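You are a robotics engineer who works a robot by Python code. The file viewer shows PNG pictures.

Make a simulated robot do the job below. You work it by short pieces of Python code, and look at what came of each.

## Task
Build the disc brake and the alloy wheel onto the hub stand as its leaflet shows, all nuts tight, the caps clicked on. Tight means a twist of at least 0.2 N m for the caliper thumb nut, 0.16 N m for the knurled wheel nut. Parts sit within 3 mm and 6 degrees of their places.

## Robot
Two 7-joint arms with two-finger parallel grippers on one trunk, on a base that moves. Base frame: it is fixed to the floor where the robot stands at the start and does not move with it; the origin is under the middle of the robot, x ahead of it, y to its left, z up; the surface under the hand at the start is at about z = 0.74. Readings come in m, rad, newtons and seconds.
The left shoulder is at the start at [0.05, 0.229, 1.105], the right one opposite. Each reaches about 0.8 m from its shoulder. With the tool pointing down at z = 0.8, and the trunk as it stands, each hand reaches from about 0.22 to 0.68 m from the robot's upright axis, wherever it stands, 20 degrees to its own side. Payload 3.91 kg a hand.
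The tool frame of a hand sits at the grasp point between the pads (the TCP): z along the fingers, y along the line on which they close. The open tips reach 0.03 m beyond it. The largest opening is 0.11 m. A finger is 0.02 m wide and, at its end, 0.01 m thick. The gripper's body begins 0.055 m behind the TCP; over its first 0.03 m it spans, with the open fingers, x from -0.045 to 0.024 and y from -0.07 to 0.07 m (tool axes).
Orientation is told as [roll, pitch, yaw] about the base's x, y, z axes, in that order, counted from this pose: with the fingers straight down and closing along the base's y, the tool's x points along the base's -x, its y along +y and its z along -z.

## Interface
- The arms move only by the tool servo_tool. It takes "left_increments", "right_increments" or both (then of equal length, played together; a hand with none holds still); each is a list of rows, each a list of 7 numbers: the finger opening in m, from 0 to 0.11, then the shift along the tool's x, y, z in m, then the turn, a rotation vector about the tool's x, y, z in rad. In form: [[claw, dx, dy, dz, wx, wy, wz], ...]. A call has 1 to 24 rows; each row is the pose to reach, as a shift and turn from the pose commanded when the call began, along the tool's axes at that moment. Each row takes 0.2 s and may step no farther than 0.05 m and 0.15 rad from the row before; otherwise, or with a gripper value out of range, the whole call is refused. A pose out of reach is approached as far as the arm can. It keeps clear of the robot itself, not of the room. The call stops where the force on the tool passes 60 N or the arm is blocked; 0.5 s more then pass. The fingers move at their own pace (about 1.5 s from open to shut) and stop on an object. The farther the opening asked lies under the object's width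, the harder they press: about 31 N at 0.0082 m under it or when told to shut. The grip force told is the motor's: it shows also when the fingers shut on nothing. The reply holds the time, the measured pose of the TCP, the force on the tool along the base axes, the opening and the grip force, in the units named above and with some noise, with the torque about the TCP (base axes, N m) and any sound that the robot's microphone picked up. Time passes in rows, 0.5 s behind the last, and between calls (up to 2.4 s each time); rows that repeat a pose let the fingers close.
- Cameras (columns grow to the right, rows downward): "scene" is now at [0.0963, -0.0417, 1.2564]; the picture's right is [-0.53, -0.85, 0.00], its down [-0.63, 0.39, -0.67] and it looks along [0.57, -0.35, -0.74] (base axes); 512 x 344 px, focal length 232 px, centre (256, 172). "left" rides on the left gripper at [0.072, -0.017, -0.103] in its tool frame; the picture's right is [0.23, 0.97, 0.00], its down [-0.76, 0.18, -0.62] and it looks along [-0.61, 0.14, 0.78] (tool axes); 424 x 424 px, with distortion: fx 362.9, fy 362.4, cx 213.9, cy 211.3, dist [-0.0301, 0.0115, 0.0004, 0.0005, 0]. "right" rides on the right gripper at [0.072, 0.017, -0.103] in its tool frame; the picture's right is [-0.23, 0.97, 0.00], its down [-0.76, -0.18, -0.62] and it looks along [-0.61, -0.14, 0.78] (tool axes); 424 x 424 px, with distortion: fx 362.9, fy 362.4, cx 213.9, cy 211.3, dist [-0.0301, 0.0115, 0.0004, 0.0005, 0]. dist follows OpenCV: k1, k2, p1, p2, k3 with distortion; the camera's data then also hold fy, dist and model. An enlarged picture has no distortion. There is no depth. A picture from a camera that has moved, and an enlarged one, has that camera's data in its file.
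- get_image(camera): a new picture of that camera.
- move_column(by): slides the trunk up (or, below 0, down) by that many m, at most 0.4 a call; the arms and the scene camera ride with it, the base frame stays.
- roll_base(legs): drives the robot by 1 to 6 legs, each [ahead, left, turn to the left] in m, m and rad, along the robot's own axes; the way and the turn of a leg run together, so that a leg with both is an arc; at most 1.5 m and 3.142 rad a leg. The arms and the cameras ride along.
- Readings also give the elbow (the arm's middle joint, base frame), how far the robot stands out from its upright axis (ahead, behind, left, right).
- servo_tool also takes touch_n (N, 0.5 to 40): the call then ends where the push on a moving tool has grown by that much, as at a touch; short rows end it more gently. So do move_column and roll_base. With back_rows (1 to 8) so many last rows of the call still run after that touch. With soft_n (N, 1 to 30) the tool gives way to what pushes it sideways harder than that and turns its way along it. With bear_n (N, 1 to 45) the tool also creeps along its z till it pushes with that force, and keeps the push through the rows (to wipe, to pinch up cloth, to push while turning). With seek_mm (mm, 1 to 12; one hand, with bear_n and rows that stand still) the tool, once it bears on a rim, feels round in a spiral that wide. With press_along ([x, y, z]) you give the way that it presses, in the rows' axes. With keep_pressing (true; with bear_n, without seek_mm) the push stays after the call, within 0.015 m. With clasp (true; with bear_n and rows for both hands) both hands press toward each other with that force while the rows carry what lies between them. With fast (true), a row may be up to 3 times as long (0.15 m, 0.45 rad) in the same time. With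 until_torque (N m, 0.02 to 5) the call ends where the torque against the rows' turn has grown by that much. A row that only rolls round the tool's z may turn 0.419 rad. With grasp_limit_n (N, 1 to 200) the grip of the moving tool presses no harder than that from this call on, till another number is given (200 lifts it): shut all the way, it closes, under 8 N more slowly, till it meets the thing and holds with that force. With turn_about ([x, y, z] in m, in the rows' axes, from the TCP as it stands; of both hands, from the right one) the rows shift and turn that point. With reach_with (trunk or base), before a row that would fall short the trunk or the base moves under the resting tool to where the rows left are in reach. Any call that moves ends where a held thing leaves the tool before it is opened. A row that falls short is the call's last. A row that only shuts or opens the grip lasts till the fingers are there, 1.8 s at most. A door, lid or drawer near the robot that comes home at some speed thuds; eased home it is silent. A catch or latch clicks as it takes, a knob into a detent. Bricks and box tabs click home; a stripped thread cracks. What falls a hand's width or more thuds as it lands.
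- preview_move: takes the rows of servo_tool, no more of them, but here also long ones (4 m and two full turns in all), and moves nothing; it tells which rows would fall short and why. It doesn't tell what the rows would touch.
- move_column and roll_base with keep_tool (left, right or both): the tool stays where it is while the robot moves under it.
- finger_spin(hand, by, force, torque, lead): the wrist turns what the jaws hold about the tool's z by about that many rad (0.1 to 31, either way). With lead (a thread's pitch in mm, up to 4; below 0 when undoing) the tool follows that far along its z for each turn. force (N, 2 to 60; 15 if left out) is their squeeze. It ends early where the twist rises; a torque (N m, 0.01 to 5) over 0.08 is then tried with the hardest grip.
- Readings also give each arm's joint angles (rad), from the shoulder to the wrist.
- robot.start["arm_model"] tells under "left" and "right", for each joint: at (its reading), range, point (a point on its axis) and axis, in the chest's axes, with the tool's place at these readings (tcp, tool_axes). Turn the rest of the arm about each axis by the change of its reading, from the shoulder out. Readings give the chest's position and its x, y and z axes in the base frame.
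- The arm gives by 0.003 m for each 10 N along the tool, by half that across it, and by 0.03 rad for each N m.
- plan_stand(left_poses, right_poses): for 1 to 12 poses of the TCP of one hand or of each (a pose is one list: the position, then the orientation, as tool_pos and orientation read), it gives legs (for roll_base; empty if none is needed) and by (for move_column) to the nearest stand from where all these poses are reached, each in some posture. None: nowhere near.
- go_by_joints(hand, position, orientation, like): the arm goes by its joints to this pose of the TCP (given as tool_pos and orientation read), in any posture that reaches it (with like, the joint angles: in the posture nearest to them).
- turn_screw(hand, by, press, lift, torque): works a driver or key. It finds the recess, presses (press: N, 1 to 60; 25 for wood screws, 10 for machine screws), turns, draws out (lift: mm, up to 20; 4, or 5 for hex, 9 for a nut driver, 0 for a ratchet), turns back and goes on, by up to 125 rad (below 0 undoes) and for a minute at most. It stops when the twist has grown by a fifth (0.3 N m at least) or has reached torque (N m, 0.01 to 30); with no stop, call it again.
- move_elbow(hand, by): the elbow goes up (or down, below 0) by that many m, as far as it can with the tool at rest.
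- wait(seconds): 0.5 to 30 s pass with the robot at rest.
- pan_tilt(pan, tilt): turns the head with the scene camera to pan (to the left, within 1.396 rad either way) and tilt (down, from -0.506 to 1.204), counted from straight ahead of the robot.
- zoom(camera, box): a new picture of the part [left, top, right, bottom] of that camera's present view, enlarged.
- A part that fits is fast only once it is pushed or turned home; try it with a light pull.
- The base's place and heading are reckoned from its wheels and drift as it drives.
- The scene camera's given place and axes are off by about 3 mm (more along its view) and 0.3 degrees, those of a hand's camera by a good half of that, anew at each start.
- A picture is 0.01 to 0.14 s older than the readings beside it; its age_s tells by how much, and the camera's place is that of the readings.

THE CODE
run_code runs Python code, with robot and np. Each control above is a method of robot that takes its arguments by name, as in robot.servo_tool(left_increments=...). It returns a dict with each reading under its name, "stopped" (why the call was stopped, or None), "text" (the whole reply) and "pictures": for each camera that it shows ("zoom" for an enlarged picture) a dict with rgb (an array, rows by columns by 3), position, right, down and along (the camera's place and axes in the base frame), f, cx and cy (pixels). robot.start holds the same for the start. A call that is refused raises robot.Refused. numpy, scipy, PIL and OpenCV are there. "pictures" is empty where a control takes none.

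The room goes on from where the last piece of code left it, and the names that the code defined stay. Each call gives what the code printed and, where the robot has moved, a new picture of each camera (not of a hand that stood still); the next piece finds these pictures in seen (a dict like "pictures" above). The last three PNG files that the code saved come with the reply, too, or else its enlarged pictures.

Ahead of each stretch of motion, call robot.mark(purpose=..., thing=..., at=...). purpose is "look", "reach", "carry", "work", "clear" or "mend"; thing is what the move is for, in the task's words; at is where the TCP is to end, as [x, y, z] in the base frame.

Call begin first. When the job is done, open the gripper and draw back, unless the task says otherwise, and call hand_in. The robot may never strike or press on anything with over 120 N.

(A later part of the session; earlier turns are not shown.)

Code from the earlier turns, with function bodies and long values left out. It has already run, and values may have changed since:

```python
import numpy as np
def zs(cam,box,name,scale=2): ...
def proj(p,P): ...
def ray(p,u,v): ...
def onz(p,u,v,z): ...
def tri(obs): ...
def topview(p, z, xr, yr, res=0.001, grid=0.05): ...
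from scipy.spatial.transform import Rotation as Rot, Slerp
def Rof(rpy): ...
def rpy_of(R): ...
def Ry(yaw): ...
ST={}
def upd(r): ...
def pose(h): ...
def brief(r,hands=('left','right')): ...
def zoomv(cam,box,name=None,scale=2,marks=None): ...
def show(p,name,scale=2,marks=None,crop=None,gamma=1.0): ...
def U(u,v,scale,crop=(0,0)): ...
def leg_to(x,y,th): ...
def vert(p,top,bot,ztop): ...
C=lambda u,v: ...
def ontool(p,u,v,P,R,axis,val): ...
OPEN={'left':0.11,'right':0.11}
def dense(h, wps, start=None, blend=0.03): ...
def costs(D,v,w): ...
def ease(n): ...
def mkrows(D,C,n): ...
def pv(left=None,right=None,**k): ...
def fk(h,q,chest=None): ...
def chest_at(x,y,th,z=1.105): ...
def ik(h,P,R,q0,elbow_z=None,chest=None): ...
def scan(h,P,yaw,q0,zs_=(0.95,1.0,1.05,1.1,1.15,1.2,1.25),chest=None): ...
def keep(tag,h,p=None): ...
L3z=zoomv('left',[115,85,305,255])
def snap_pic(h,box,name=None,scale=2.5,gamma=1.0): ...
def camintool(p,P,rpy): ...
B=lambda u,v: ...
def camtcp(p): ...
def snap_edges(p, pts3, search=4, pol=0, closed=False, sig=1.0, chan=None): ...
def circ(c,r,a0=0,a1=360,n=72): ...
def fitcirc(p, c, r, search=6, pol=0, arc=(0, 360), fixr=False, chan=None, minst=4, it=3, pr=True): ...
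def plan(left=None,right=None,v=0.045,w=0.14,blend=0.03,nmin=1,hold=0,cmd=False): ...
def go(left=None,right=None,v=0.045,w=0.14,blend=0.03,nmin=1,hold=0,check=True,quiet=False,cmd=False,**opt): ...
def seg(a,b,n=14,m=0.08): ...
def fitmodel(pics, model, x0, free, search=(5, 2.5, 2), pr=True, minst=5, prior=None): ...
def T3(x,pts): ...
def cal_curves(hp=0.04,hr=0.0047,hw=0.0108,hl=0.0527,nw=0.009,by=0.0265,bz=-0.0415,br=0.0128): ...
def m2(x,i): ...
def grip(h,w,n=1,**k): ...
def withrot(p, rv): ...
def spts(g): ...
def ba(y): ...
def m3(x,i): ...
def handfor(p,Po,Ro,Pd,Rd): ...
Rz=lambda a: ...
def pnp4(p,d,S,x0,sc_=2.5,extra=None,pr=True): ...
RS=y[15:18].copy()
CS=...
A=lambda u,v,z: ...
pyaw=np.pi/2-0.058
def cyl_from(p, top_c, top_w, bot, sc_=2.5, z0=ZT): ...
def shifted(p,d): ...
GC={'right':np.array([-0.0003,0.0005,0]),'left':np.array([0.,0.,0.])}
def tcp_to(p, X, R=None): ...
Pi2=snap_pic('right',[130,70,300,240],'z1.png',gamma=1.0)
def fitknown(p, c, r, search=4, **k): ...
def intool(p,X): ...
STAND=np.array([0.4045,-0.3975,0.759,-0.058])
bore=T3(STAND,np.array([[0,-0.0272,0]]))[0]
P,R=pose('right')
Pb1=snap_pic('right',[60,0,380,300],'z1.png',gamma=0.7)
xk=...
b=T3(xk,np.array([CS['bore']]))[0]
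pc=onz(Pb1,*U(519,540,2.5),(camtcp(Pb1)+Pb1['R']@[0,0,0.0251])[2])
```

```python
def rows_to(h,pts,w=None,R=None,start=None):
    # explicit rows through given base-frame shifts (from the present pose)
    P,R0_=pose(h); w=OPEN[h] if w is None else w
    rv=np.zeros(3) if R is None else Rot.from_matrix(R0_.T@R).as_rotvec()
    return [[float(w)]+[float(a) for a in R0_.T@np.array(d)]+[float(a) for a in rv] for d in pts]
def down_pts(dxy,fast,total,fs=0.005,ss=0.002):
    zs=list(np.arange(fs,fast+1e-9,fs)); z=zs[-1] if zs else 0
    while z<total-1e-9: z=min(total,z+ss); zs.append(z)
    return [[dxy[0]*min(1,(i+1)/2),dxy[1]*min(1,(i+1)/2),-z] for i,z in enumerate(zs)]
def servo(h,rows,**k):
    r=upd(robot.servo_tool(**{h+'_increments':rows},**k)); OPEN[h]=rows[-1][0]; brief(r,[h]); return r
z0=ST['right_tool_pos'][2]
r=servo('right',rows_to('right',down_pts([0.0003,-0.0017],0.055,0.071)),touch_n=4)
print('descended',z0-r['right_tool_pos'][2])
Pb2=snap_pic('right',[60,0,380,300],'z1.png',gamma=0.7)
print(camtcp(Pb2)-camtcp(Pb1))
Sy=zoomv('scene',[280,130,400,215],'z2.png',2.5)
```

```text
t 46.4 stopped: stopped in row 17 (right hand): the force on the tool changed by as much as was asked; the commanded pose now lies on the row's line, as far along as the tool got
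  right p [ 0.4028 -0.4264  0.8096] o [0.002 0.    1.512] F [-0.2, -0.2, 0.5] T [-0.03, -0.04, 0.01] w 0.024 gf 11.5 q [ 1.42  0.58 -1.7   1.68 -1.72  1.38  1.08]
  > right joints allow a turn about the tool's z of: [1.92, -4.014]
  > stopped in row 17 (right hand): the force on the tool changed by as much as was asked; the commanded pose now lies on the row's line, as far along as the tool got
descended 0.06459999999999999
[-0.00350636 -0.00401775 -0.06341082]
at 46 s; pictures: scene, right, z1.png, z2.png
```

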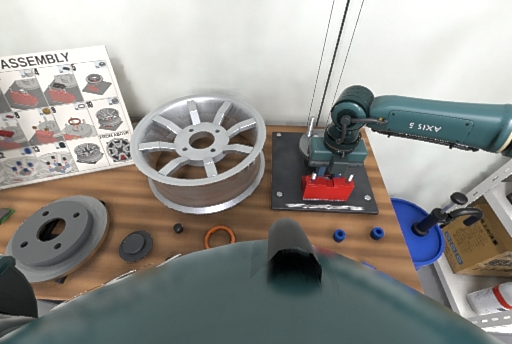

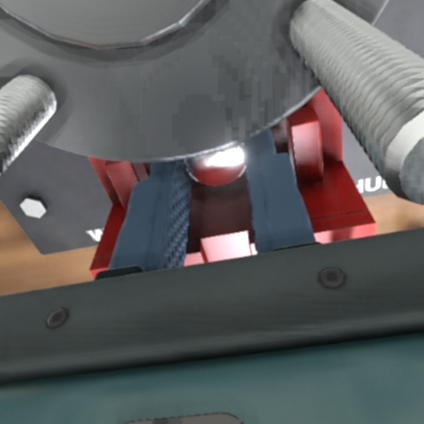

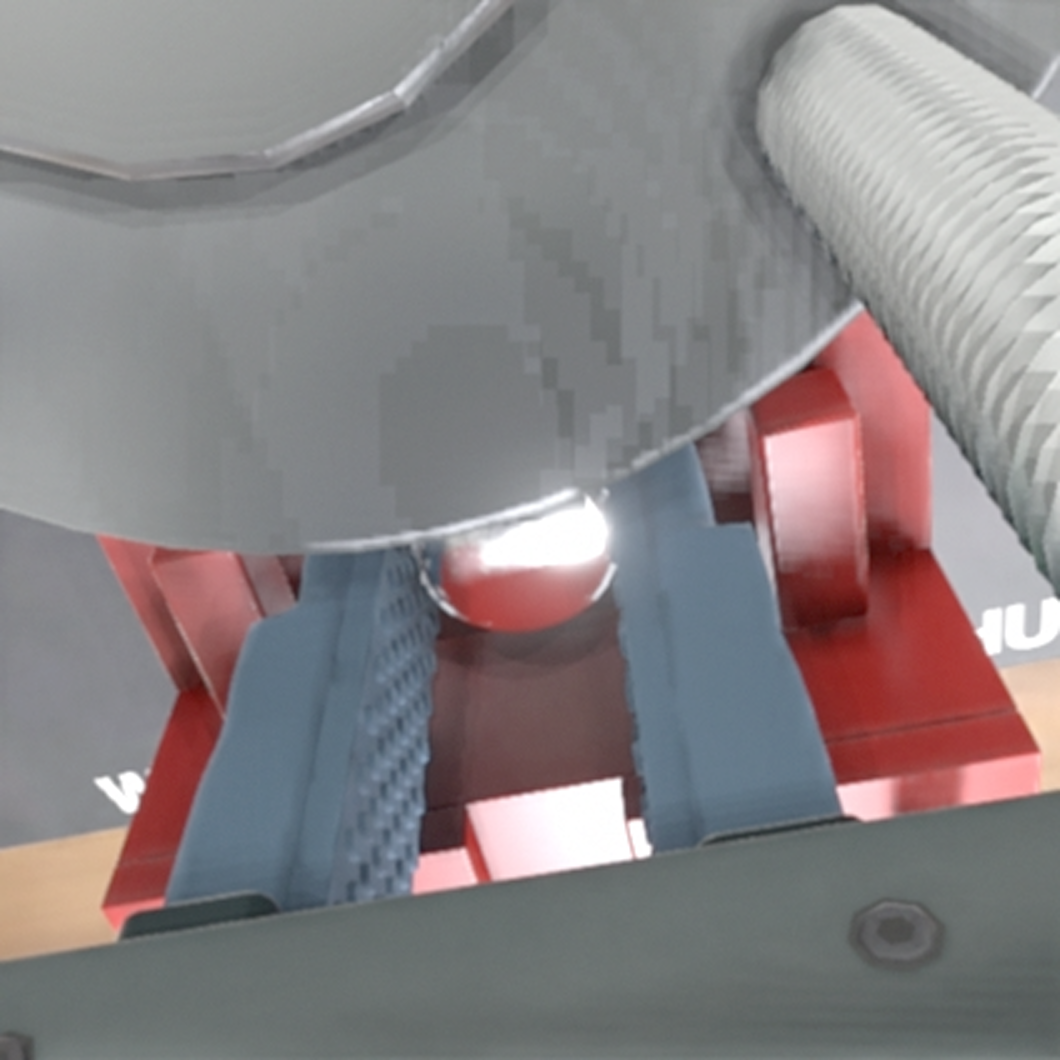

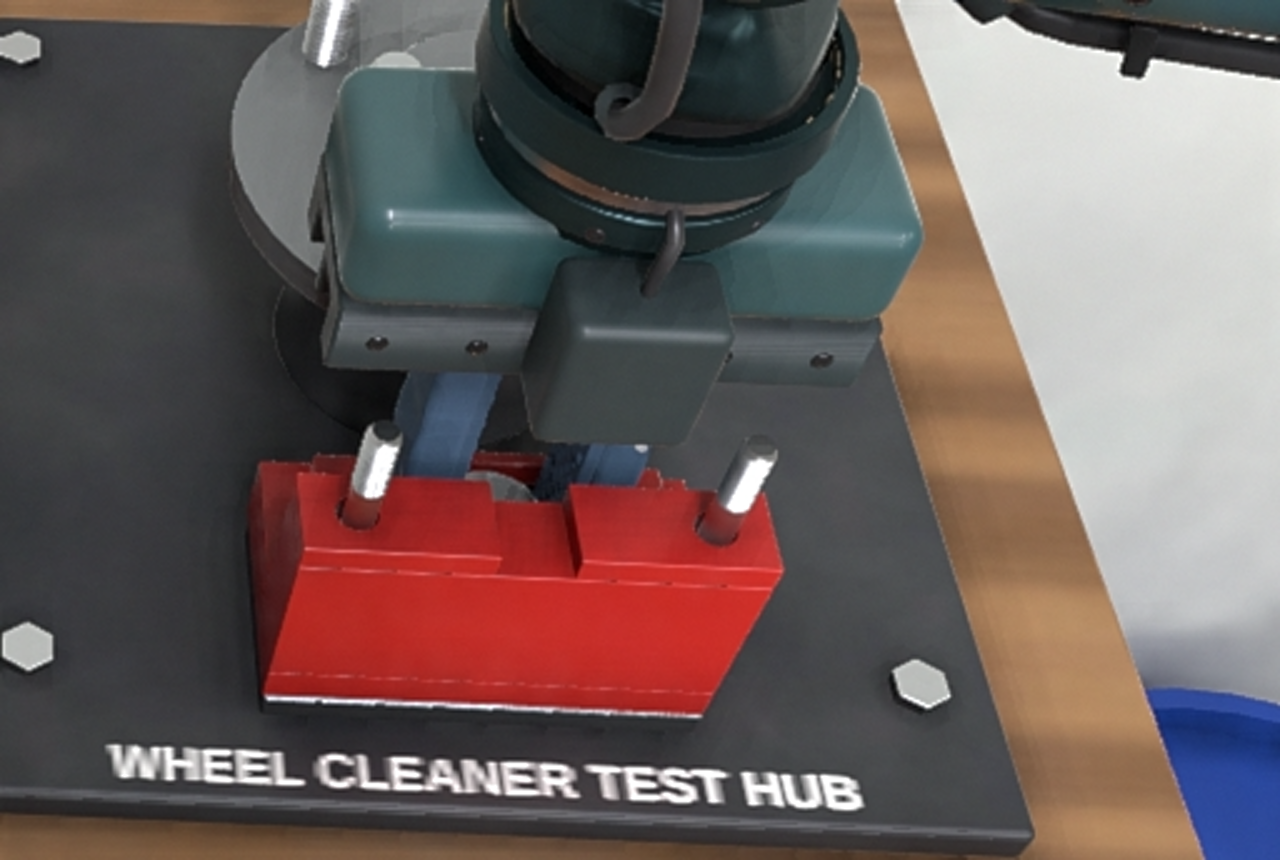

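```python
CS.update({'j+':[0.0525,-0.0109,-0.0414],'j-':[-0.0525,-0.0109,-0.0414]})
xk=pnp4(Pb2,{'tb+':(104,907),'tb-':(1040,752),'j-':(932,548),'j+':(178,690),'lug-':(766,436)},CS,[0.4045,-0.3975,0.819,-0.058])
b=T3(xk,np.array([CS['bore']]))[0]; print('bore top in tool',intool(Pb2,b).round(4))
if np.linalg.norm(intool(Pb2,b)[:2])<0.003 and intool(Pb2,b)[2]<0.034:
    robot.mark(purpose='clear',thing='caliper piston',at=list(ST['right_tool_pos']))
    r=grip('right',0.031,2)
    Pb3=snap_pic('right',[60,0,380,300],'z1.png',gamma=0.7)
    Sy=zoomv('scene',[280,130,400,215],'z2.png',2.5)
```

```text
[ 0.405  -0.3966  0.8191 -0.0651] rms 0.58
bore top in tool [-0.0018  0.0001  0.0321]
t 47.1 stopped: None
  right p [ 0.4028 -0.4264  0.8097] o [0.002 0.    1.512] F [0.2, -0.5, -0.3] T [0.0, 0.0, 0.04] w 0.0309 gf 0.0 q [ 1.42  0.58 -1.7   1.68 -1.72  1.38  1.09]
  > right joints allow a turn about the tool's z of: [1.92, -4.014]
at 47 s; pictures: scene, right, z1.png, z2.png
```

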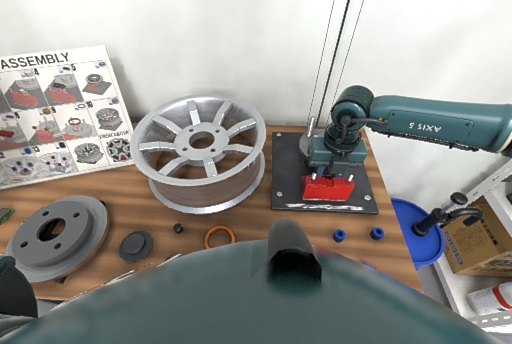

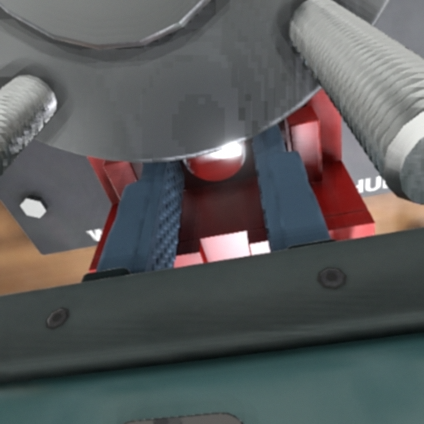

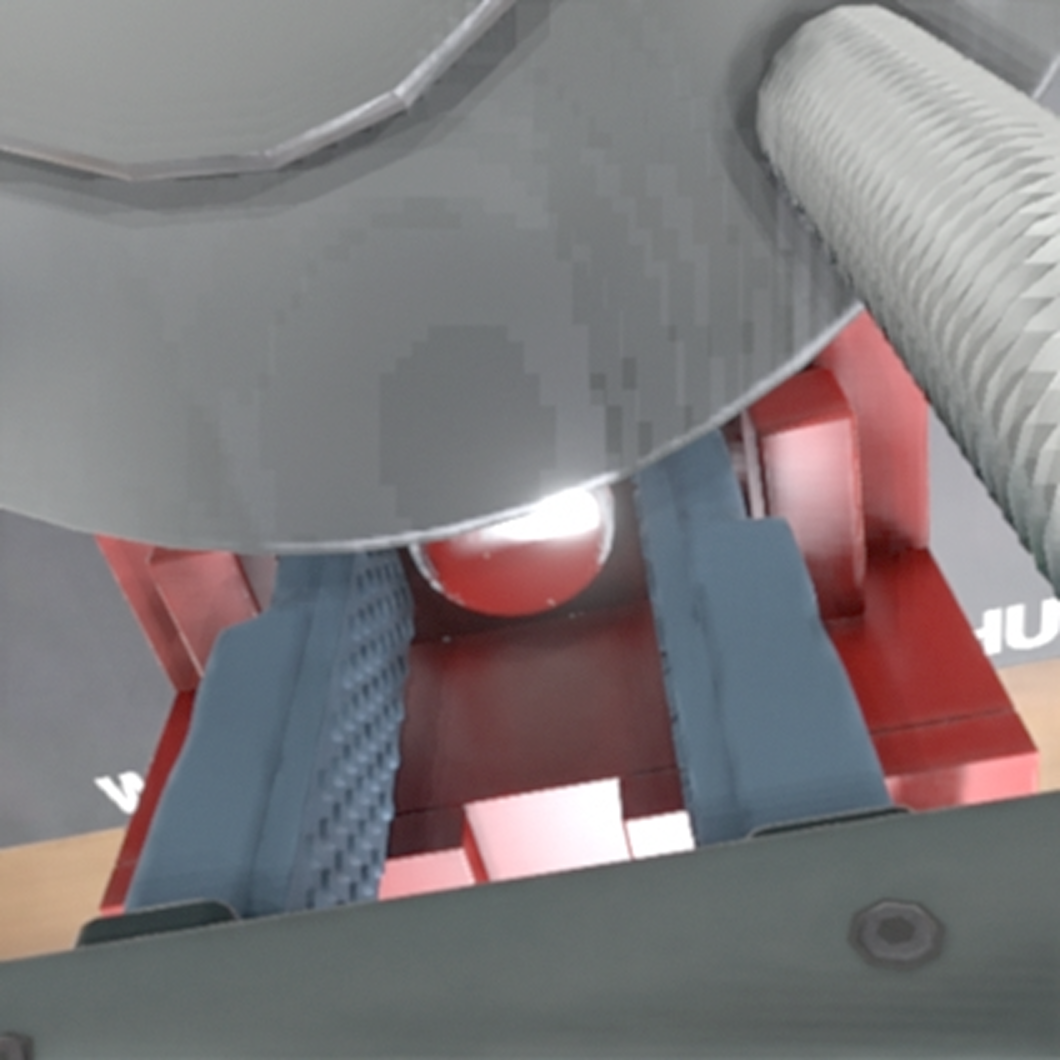

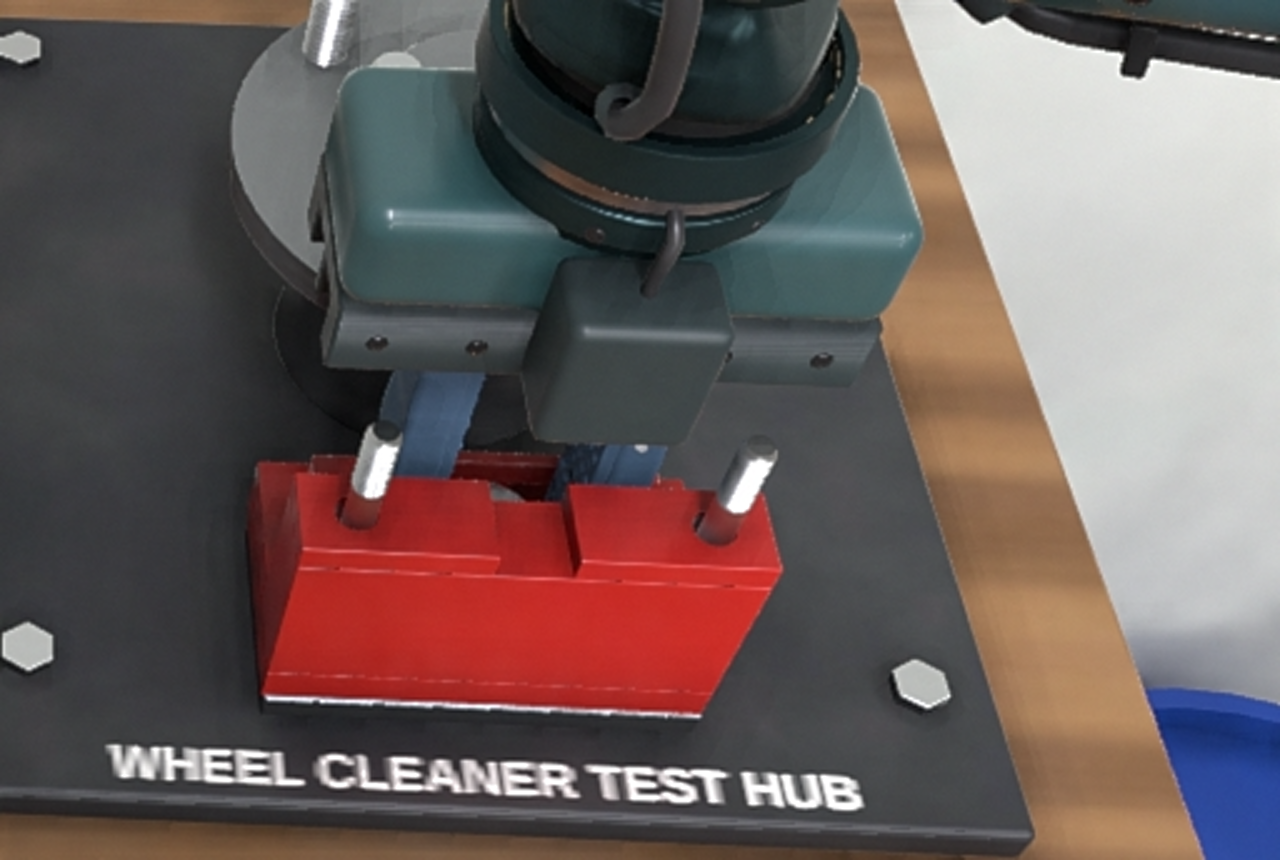

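```python
P,R=pose('right')
padc=np.array([1.198,-0.3456,0.754]); pad_yaw=np.radians(-19.1)
robot.mark(purpose='clear',thing='caliper piston',at=[float(P[0]),float(P[1]),0.89])
r=go(right=[(P+[0,0,0.08],None)],v=0.03)
Pb4=snap_pic('right',[130,10,300,180],'z1.png',gamma=0.7)
Sd=zoomv('scene',[0,185,160,295],'z2.png',2.5)
```

```text
t 48.3 stopped: None
  right p [ 0.4011 -0.4258  0.8891] o [0.003 0.    1.512] F [0.5, -0.3, -0.1] T [-0.01, -0.02, 0.06] w 0.0309 gf 0.1 q [ 1.54  0.6  -1.62  1.74 -1.61  1.52  1.09]
  > right joints allow a turn about the tool's z of: [1.92, -4.014]
at 48 s; pictures: scene, right, z1.png, z2.png
```

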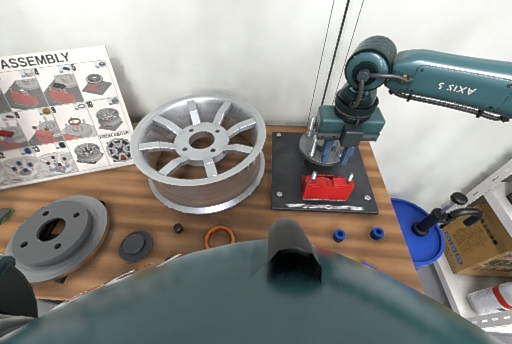

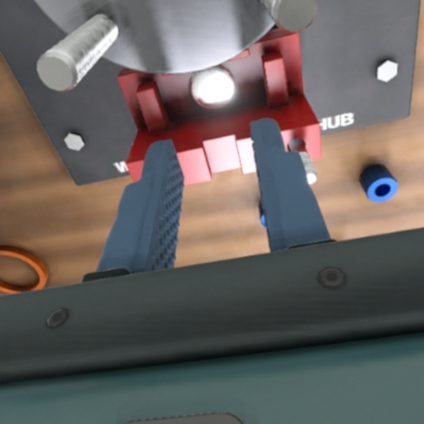

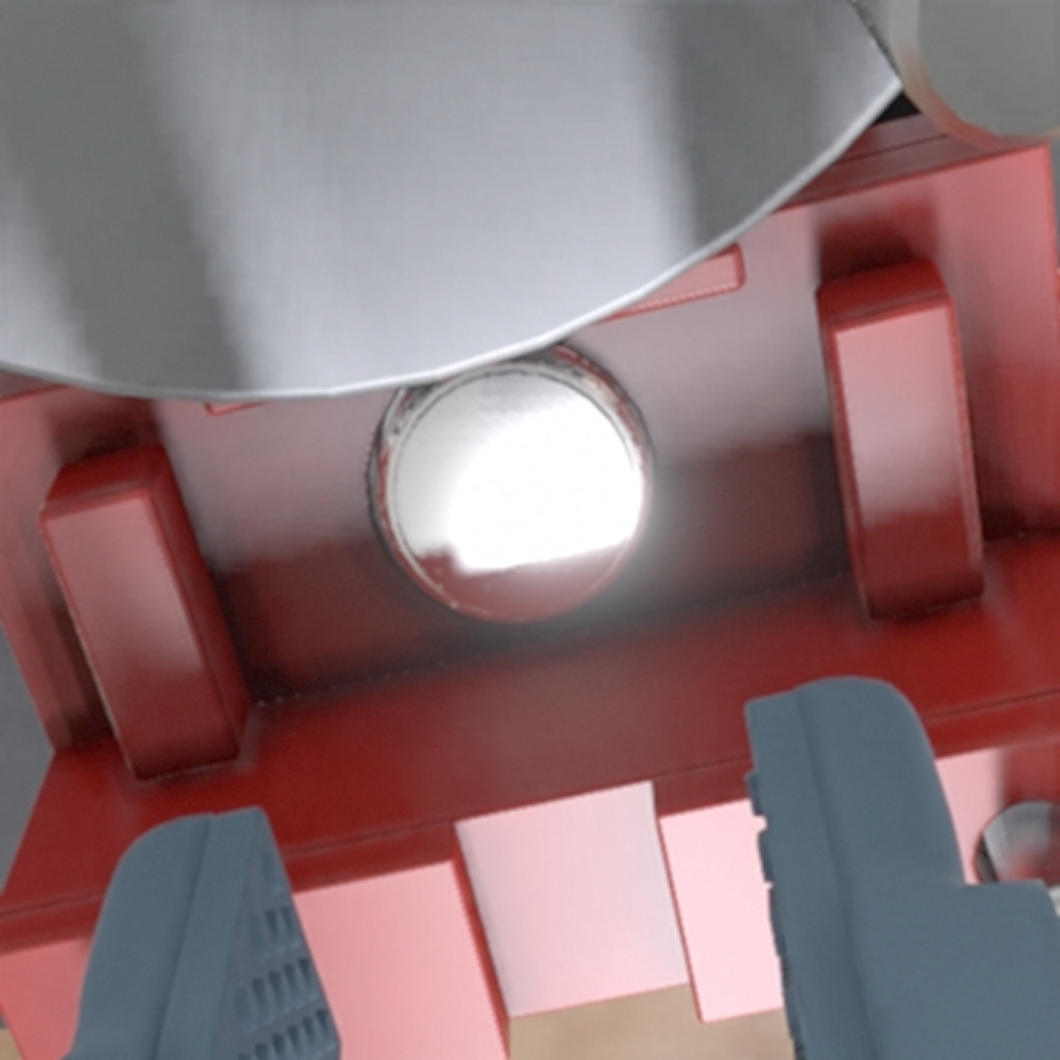

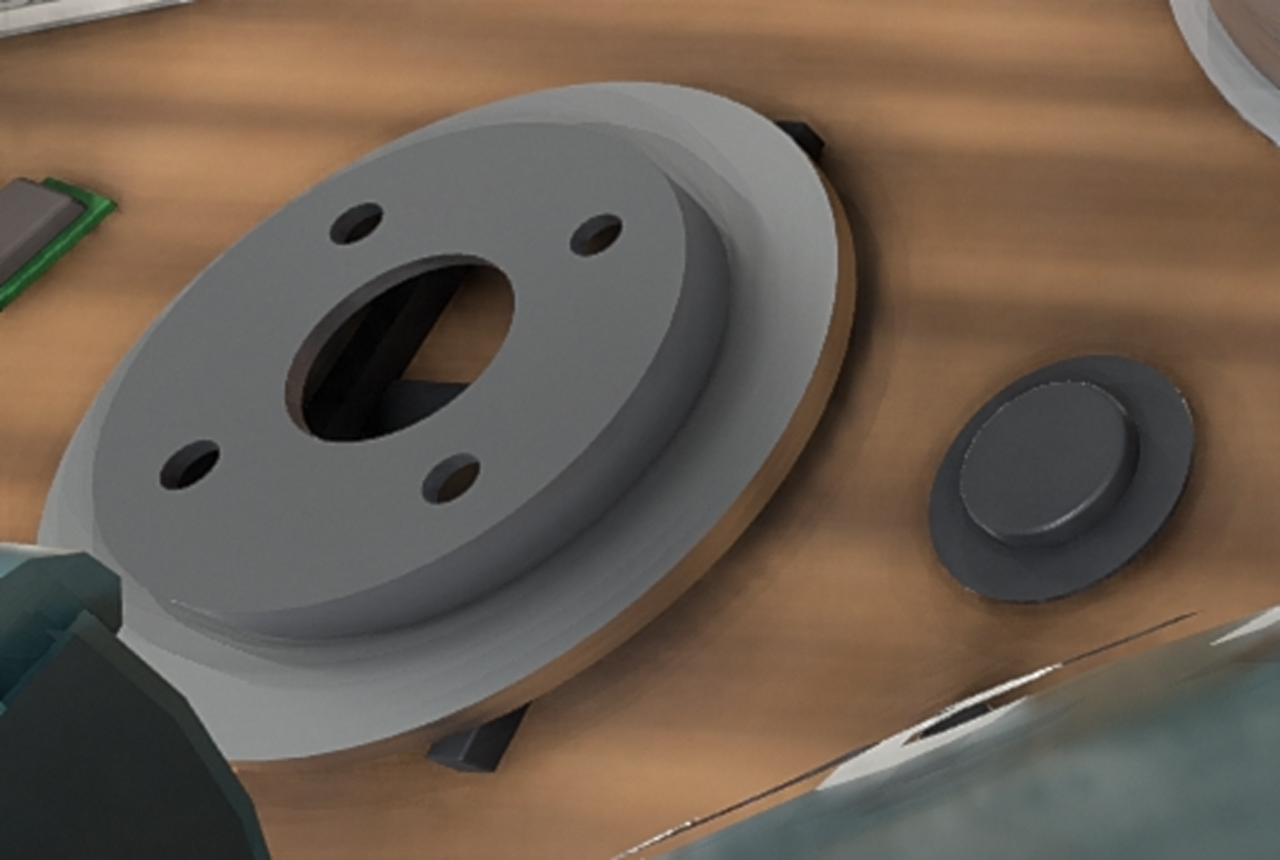

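```python
q=withrot(Sd,RS); sp=0.05/np.sqrt(2)
DS={'++':[sp,sp,0],'+-':[sp,-sp,0],'--':[-sp,-sp,0],'-+':[-sp,sp,0]}
xd=pnp4(q,{'+-':(357,223),'--':(596,234),'-+':(451,478),'++':(190,465)},DS,[1.0,-0.3,0.79,0])
def dm(x,i):
    c=x[:3]
    return [(circ(c,x[3]),True,0),(circ(c,x[4]),True,0),(circ(c+[0,0,x[6]],x[5]),True,0),(circ(c+[0,0,x[6]],x[4],90,230,30),False,0),(circ(c+[0,0,x[7]],x[5],90,230,30),False,0)]
rr_=lambda u,v,z:np.linalg.norm(onz(q,*U(u,v,2.5),z)[:2]-xd[:2])
print('bore',rr_(515,305,xd[2]),'hat',rr_(686,225,xd[2]),rr_(93,480,xd[2]))
for dz in (0.02,0.025,0.03,0.035): print(dz,'hatfoot',rr_(727,262,xd[2]-dz).round(4),'ring',rr_(837,250,xd[2]-dz).round(4),rr_(40,540,xd[2]-dz).round(4),'low',rr_(856,270,xd[2]-dz).round(4))
x=fitmodel([q],dm,[*xd[:3],0.0285,0.0735,0.1,-0.022,-0.032],[3,4,5,6,7],search=(8,4,2),minst=3)
show(q,'z1.png',2.5,marks=[a for a,_,_ in dm(x,0)])
DISC=x.copy()
robot.mark(purpose='reach',thing='inner brake pad',at=[1.198,-0.3456,0.779])
P,R=pose('right')
r=go(left=[([padc[0],padc[1],0.83],pad_yaw,0.062)],right=[([0.37,-0.40,0.93],None),([0.25,-0.36,0.95],0.2)],v=0.035)
Gp1=snap_pic('left',[100,0,330,230],'z2.png',gamma=0.8)
print((Gp1['P']-camtcp(Gp1)).round(4))
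```

```text
[ 1.009  -0.304   0.7912 -0.0584] rms 0.20
bore 0.027623668087536392 hat 0.07128783977958125 0.07060651839895443
0.02 hatfoot 0.0717 ring 0.1011 0.0966 low 0.1066
0.025 hatfoot 0.0697 ring 0.0989 0.1006 low 0.1041
0.03 hatfoot 0.0679 ring 0.0968 0.1048 low 0.1017
0.035 hatfoot 0.0664 ring 0.0949 0.1092 low 0.0994
fit n 240 mad px 0.24 [ 1.009  -0.304   0.7912  0.0275  0.071   0.1001 -0.0229 -0.0336]
t 51.4 stopped: None
  left p [ 1.1975 -0.3458  0.8291] o [-0.003  0.002 -0.326] F [0.2, -0.5, -0.5] T [0.05, -0.02, 0.02] w 0.0619 gf 0.2 q [ 1.82  1.7  -2.06  1.35 -1.55  1.34 -2.14]
  right p [ 0.2542 -0.3586  0.9506] o [-0.002  0.001  0.201] F [0.4, 0.6, -0.3] T [-0.04, -0.01, -0.03] w 0.0309 gf 0.0 q [ 1.66  1.11 -1.55  1.99 -1.5   1.64  2.14]
  > left joints allow a turn about the tool's z of: [0.873, -5.061]
  > right joints allow a turn about the tool's z of: [0.873, -5.061]
[ 0.      0.0009 -0.001 ]
at 51 s; pictures: scene, right, left, z1.png, z2.png
```

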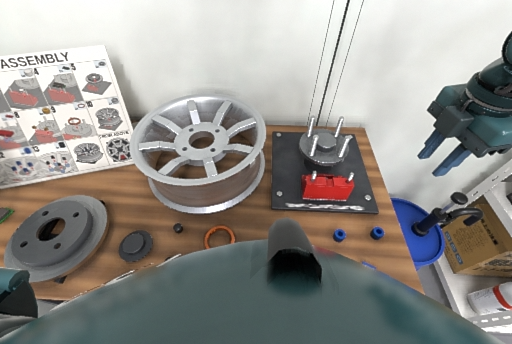

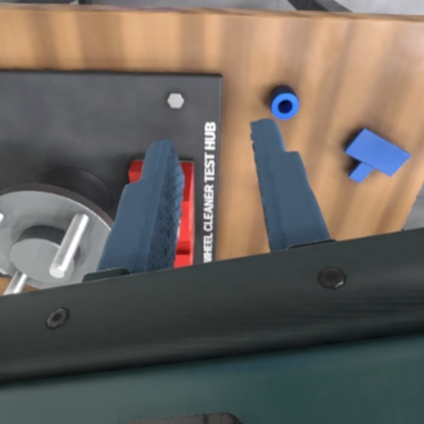

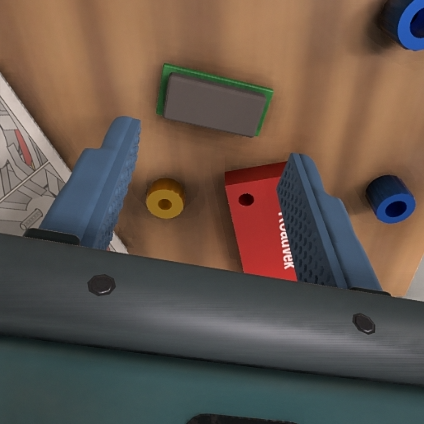

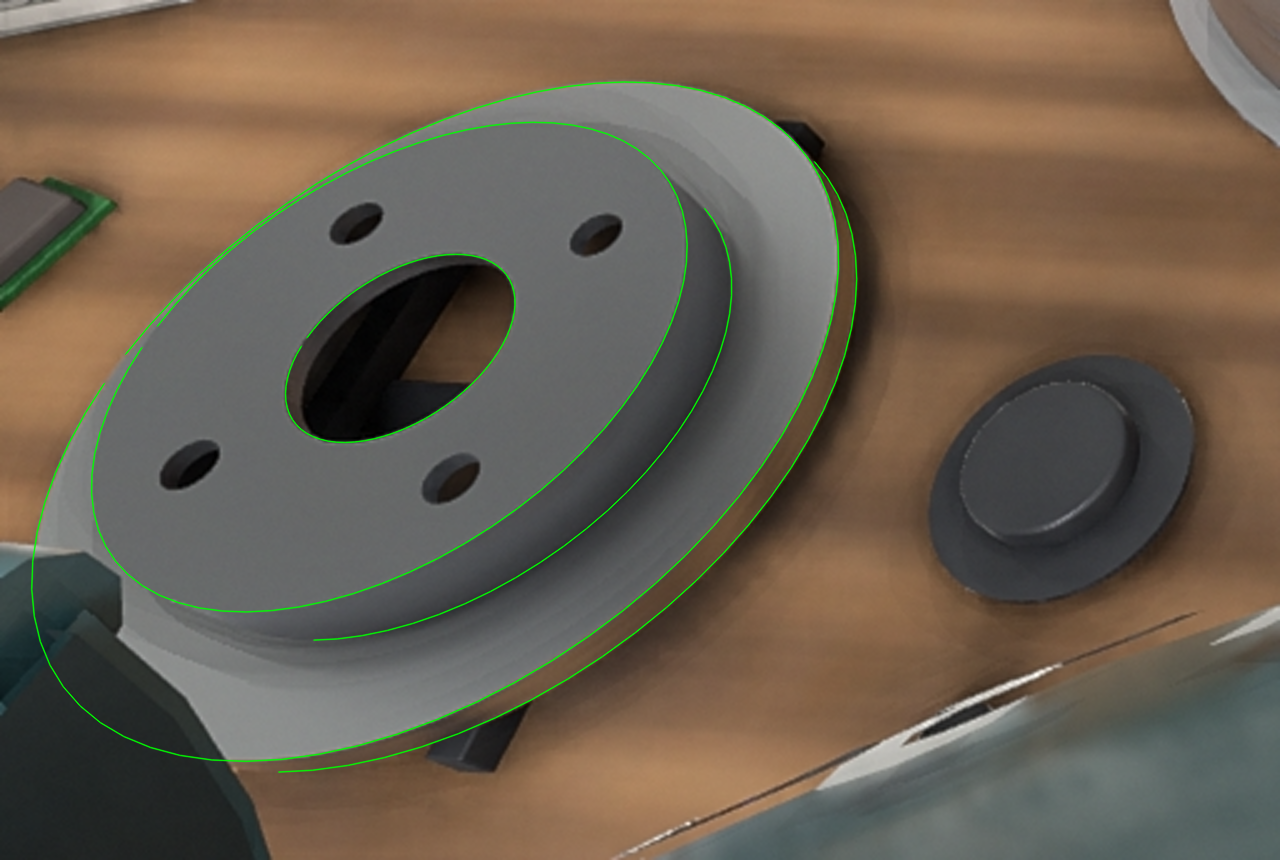

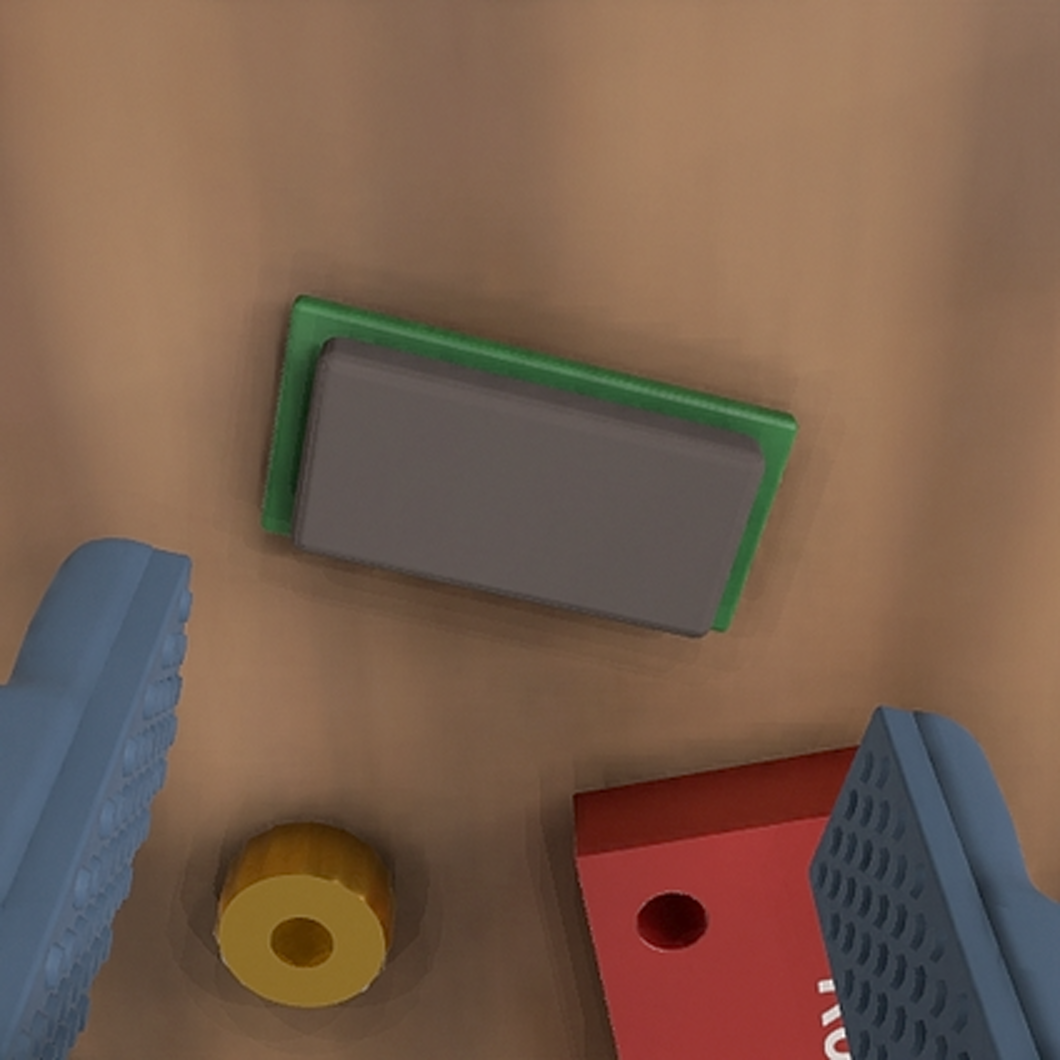

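```python
for n,(u,v) in dict(a=(189,558),b=(882,707),c=(810,872)).items(): print(n,ontool(Gp1,*U(u,v,2.5),camtcp(Gp1),Gp1['R'],2,0.03))
Lf=snap_pic('left',[100,100,330,330])
L3z['P'],L3z['R'],L3z['cam']=np.array([1.0981,-0.3206,0.9896]),Rof([-0.005,-0.006,-0.1]),'left'
A=lambda u,v:(L3z,*U(u,v,6,(40,40))); B=lambda u,v:(Gp1,*U(u,v,2.5))
for n,a,b in (('g1',(333,168),(296,305)),('g2',(1038,492),(797,425)),('g3',(893,768),(727,633)),('g4',(208,466),(261,528)),('f1',(360,262),(322,364)),('f2',(975,535),(766,459)),('f3',(850,772),(706,639)),('f4',(256,508),(295,549))):
    X,res=tri([A(*a),B(*b)]); print(n,X.round(4),res)
X,res=tri([(L3z,61.5,227.5),B(302,941)]); print('nut top',X.round(4),res)
X,res=tri([(L3z,162,240),B(672,921)]); print('bridge hole',X.round(4),res)
cyl_from(Gp1,(302,941),((218,938),(387,944)),(312,823),z0=0.74)
print(camtcp(Gp1))
```

```text
a [ 0.0068 -0.0313  0.03  ]
b [0.0066 0.0318 0.03  ]
c [-0.0123  0.0314  0.03  ]
g1 [ 1.1759 -0.3694  0.7463] [0.0007 0.0007]
g2 [ 1.1993 -0.3136  0.7355] [0.0006 0.0006]
g3 [ 1.2315 -0.322   0.725 ] [0.0004 0.0004]
g4 [ 1.1976 -0.377   0.7536] [0.0005 0.0005]
f1 [ 1.1807 -0.3667  0.7514] [0.0009 0.0009]
f2 [ 1.2    -0.3183  0.7431] [0.0005 0.0005]
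f3 [ 1.2266 -0.3257  0.7355] [0.0003 0.0003]
f4 [ 1.1994 -0.373   0.7561] [0.0006 0.0006]
nut top [ 1.2505 -0.3807  0.7635] [0.0008 0.0008]
bridge hole [ 1.2716 -0.3319  0.7356] [0.0005 0.0005]
h 0.0119 d 0.0233 [ 1.2583 -0.3839  0.7519]
[ 1.19745782 -0.34668057  0.83010567]
at 51 s; pictures: 120_zoom.png
```

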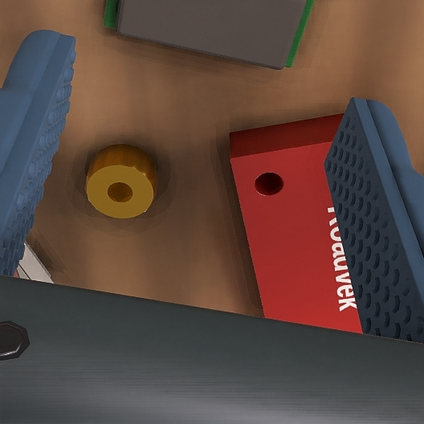

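```python
GC['left']=np.array([-0.0027,0.0002,0])
Gp1z=snap_pic('left',[150,55,280,145],'z1.png',gamma=0.7)
def padm(x,i):
    X=[x[0],x[1],x[2],x[3]]; a,b,t,fa,fb,ft=x[4:10]   # pad frame: x across (toward camera is -x), y along
    C=[seg([-b,-a,0],[-b,a,0]),seg([-b,-a,t],[-b,a,t]),seg([-b,a,t],[b,a,t],8),seg([-b,-a,t],[b,-a,t],8),
       seg([-fb,-fa,t],[-fb,fa,t]),seg([fb,-fa,ft],[fb,fa,ft]),seg([-fb,fa,ft],[fb,fa,ft],8),seg([-fb,-fa,ft],[fb,-fa,ft],8)]
    return [(T3(X,c_),False,0) for c_ in C]
c0=np.mean([onz(Gp1,*U(u,v,2.5),0.744) for u,v in ((296,305),(797,425),(727,633),(261,528))],0)
xp=fitmodel([Gp1z],padm,[c0[0],c0[1],0.74,pad_yaw,0.0295,0.0135,0.004,0.025,0.0112,0.012],[0,1,3,4,6,7,8,9],search=(5,3,2),minst=3)
show(Gp1z,'z2.png',2.5,marks=[a for a,_,_ in padm(xp,0)],gamma=0.7)
```

```text
fit n 81 mad px 0.09 [ 1.1989 -0.3474  0.74   -0.332   0.0292  0.0135  0.0058  0.0259  0.0118
  0.011 ]
at 51 s; pictures: z1.png, z2.png
```

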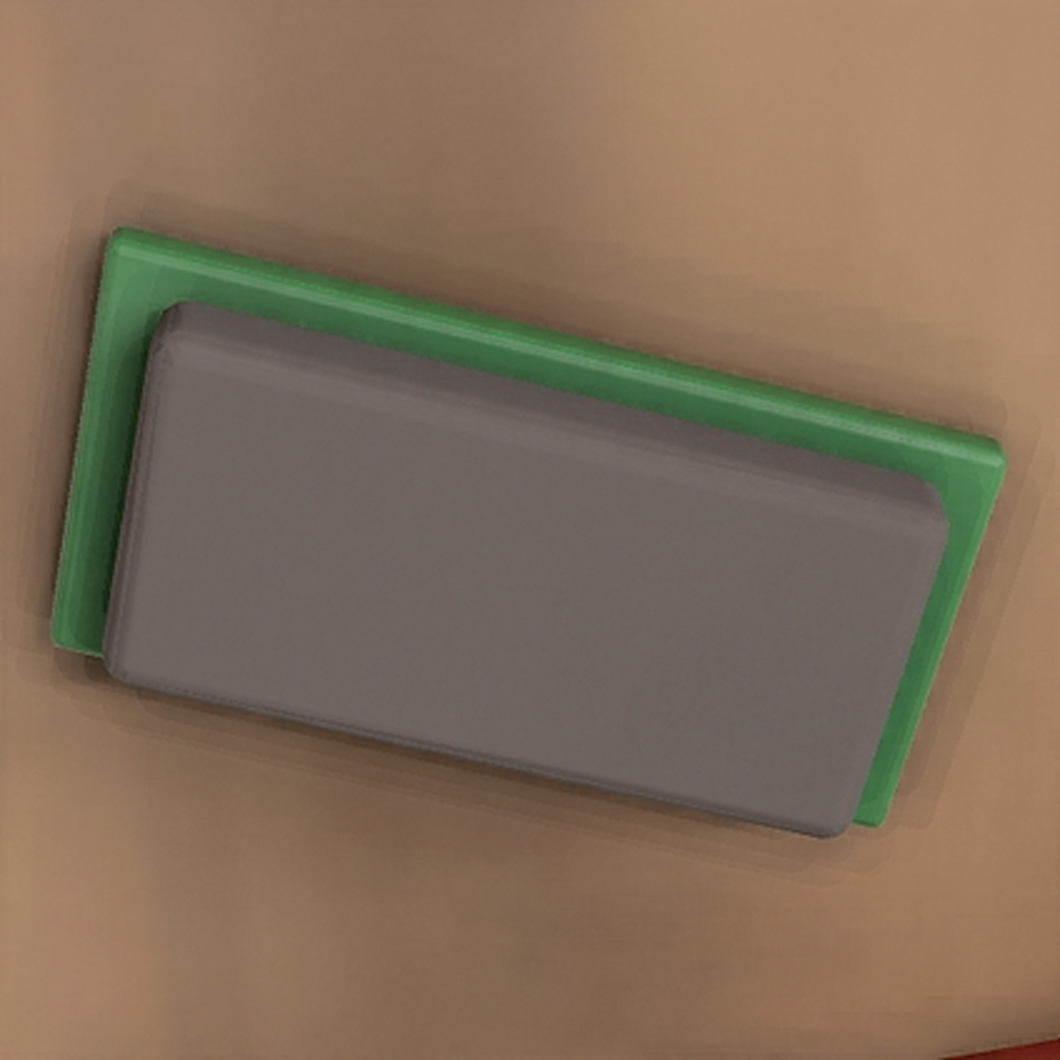

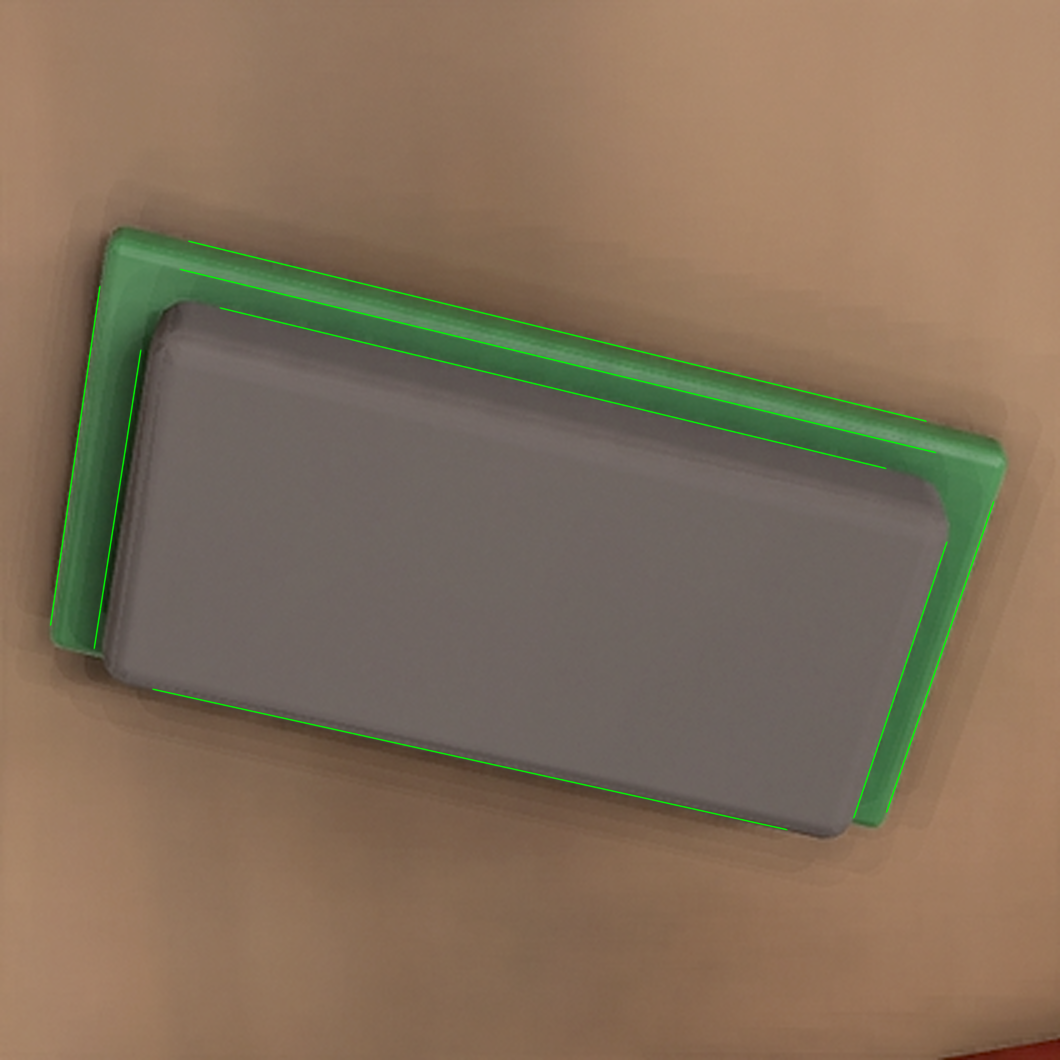

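```python
Rt=Ry(xp[3]); tg=tcp_to(Gp1,[xp[0],xp[1],0.774],Rt); d=tg-pose('left')[0]; print(d)
r=servo('left',rows_to('left',down_pts(d[:2],0.045,-d[2]+0.003,ss=0.0015),w=0.056,R=Rt),touch_n=3)
Gp2=snap_pic('left',[120,80,310,270],'z1.png',gamma=0.7)
print(camtcp(Gp2))
```

```text
[-1.21958951e-03 -7.31364302e-05 -5.61056698e-02]
t 55.4 stopped: stopped in row 18 (left hand): the force on the tool changed by as much as was asked; the commanded pose now lies on the row's line, as far along as the tool got
  left p [ 1.1973 -0.345   0.7743] o [ 0.    -0.004 -0.333] F [0.1, 0.0, 0.5] T [-0.01, 0.01, 0.01] w 0.0561 gf 0.0 q [ 1.71  1.62 -2.18  1.28 -1.44  1.12 -2.17]
  > left joints allow a turn about the tool's z of: [0.698, -5.061]
  > stopped in row 18 (left hand): the force on the tool changed by as much as was asked; the commanded pose now lies on the row's line, as far along as the tool got
[ 1.19689053 -0.3466037   0.77448882]
at 55 s; pictures: scene, left, z1.png
```

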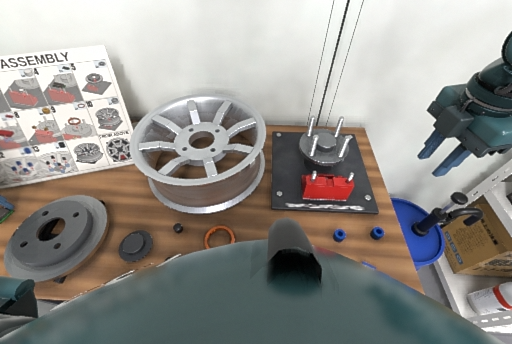

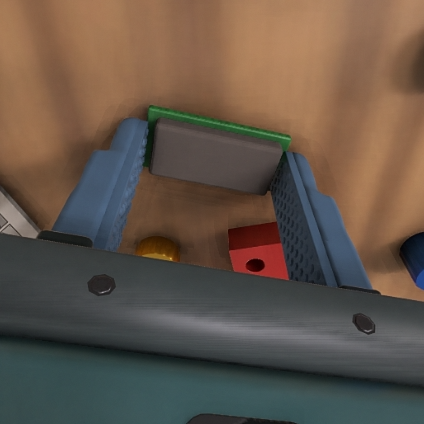

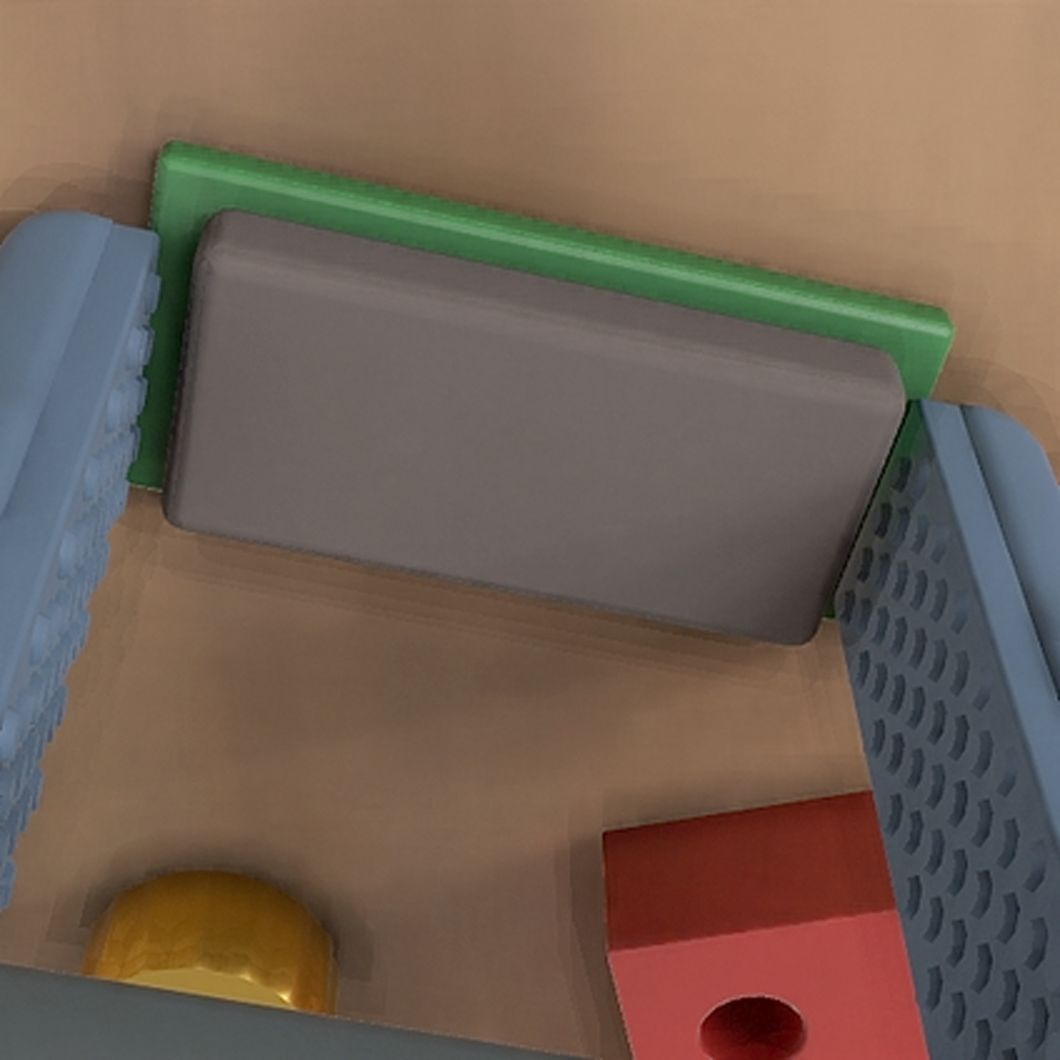

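```python
r=servo('left',rows_to('left',[[0,0,0.0008]]*3,w=0.045))
assert 0.047<r['left_grip_width']<0.053
Gp3=snap_pic('left',[120,80,310,270])
P,R=pose('left')
wp=[(P+[0,0,0.06],None),([1.10,-0.32,0.93],-0.1),([0.60,-0.33,0.95],1.2),([bore[0]+0.01,bore[1]+0.005,0.915],pyaw),([bore[0],bore[1],0.875],pyaw)]
pv(left=wp,v=0.049)
robot.mark(purpose='carry',thing='inner brake pad',at=[float(bore[0]),float(bore[1]),0.821])
r=go(left=wp,v=0.049)
Gb1=snap_pic('left',[50,0,370,320],'z1.png',gamma=0.7)
print((Gb1['P']-camtcp(Gb1)).round(4),r['left_elbow'],r['chest position'])
```

```text
t 56.7 stopped: None
  left p [ 1.1972 -0.3458  0.7748] o [ 0.001 -0.004 -0.333] F [-0.5, 0.0, 0.2] T [-0.03, -0.04, -0.04] w 0.0514 gf 25.1 q [ 1.71  1.63 -2.17  1.28 -1.44  1.12 -2.17]
  > left joints allow a turn about the tool's z of: [0.698, -5.061]
21 every row is in reach
t 61.9 stopped: None
  left p [ 0.4013 -0.4234  0.8757] o [-0.002 -0.003  1.506] F [0.4, 0.7, -0.3] T [0.01, -0.01, -0.02] w 0.0514 gf 24.0 q [ 1.63 -0.19 -1.8   1.09 -1.4   1.39  1.31]
  > left joints allow a turn about the tool's z of: [4.189, -1.745]
[-0.0013  0.0008 -0.0004] [0.6896, -0.3467, 1.1159] [0.5734, 0.017, 1.1045]
at 62 s; pictures: scene, left, z1.png
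```

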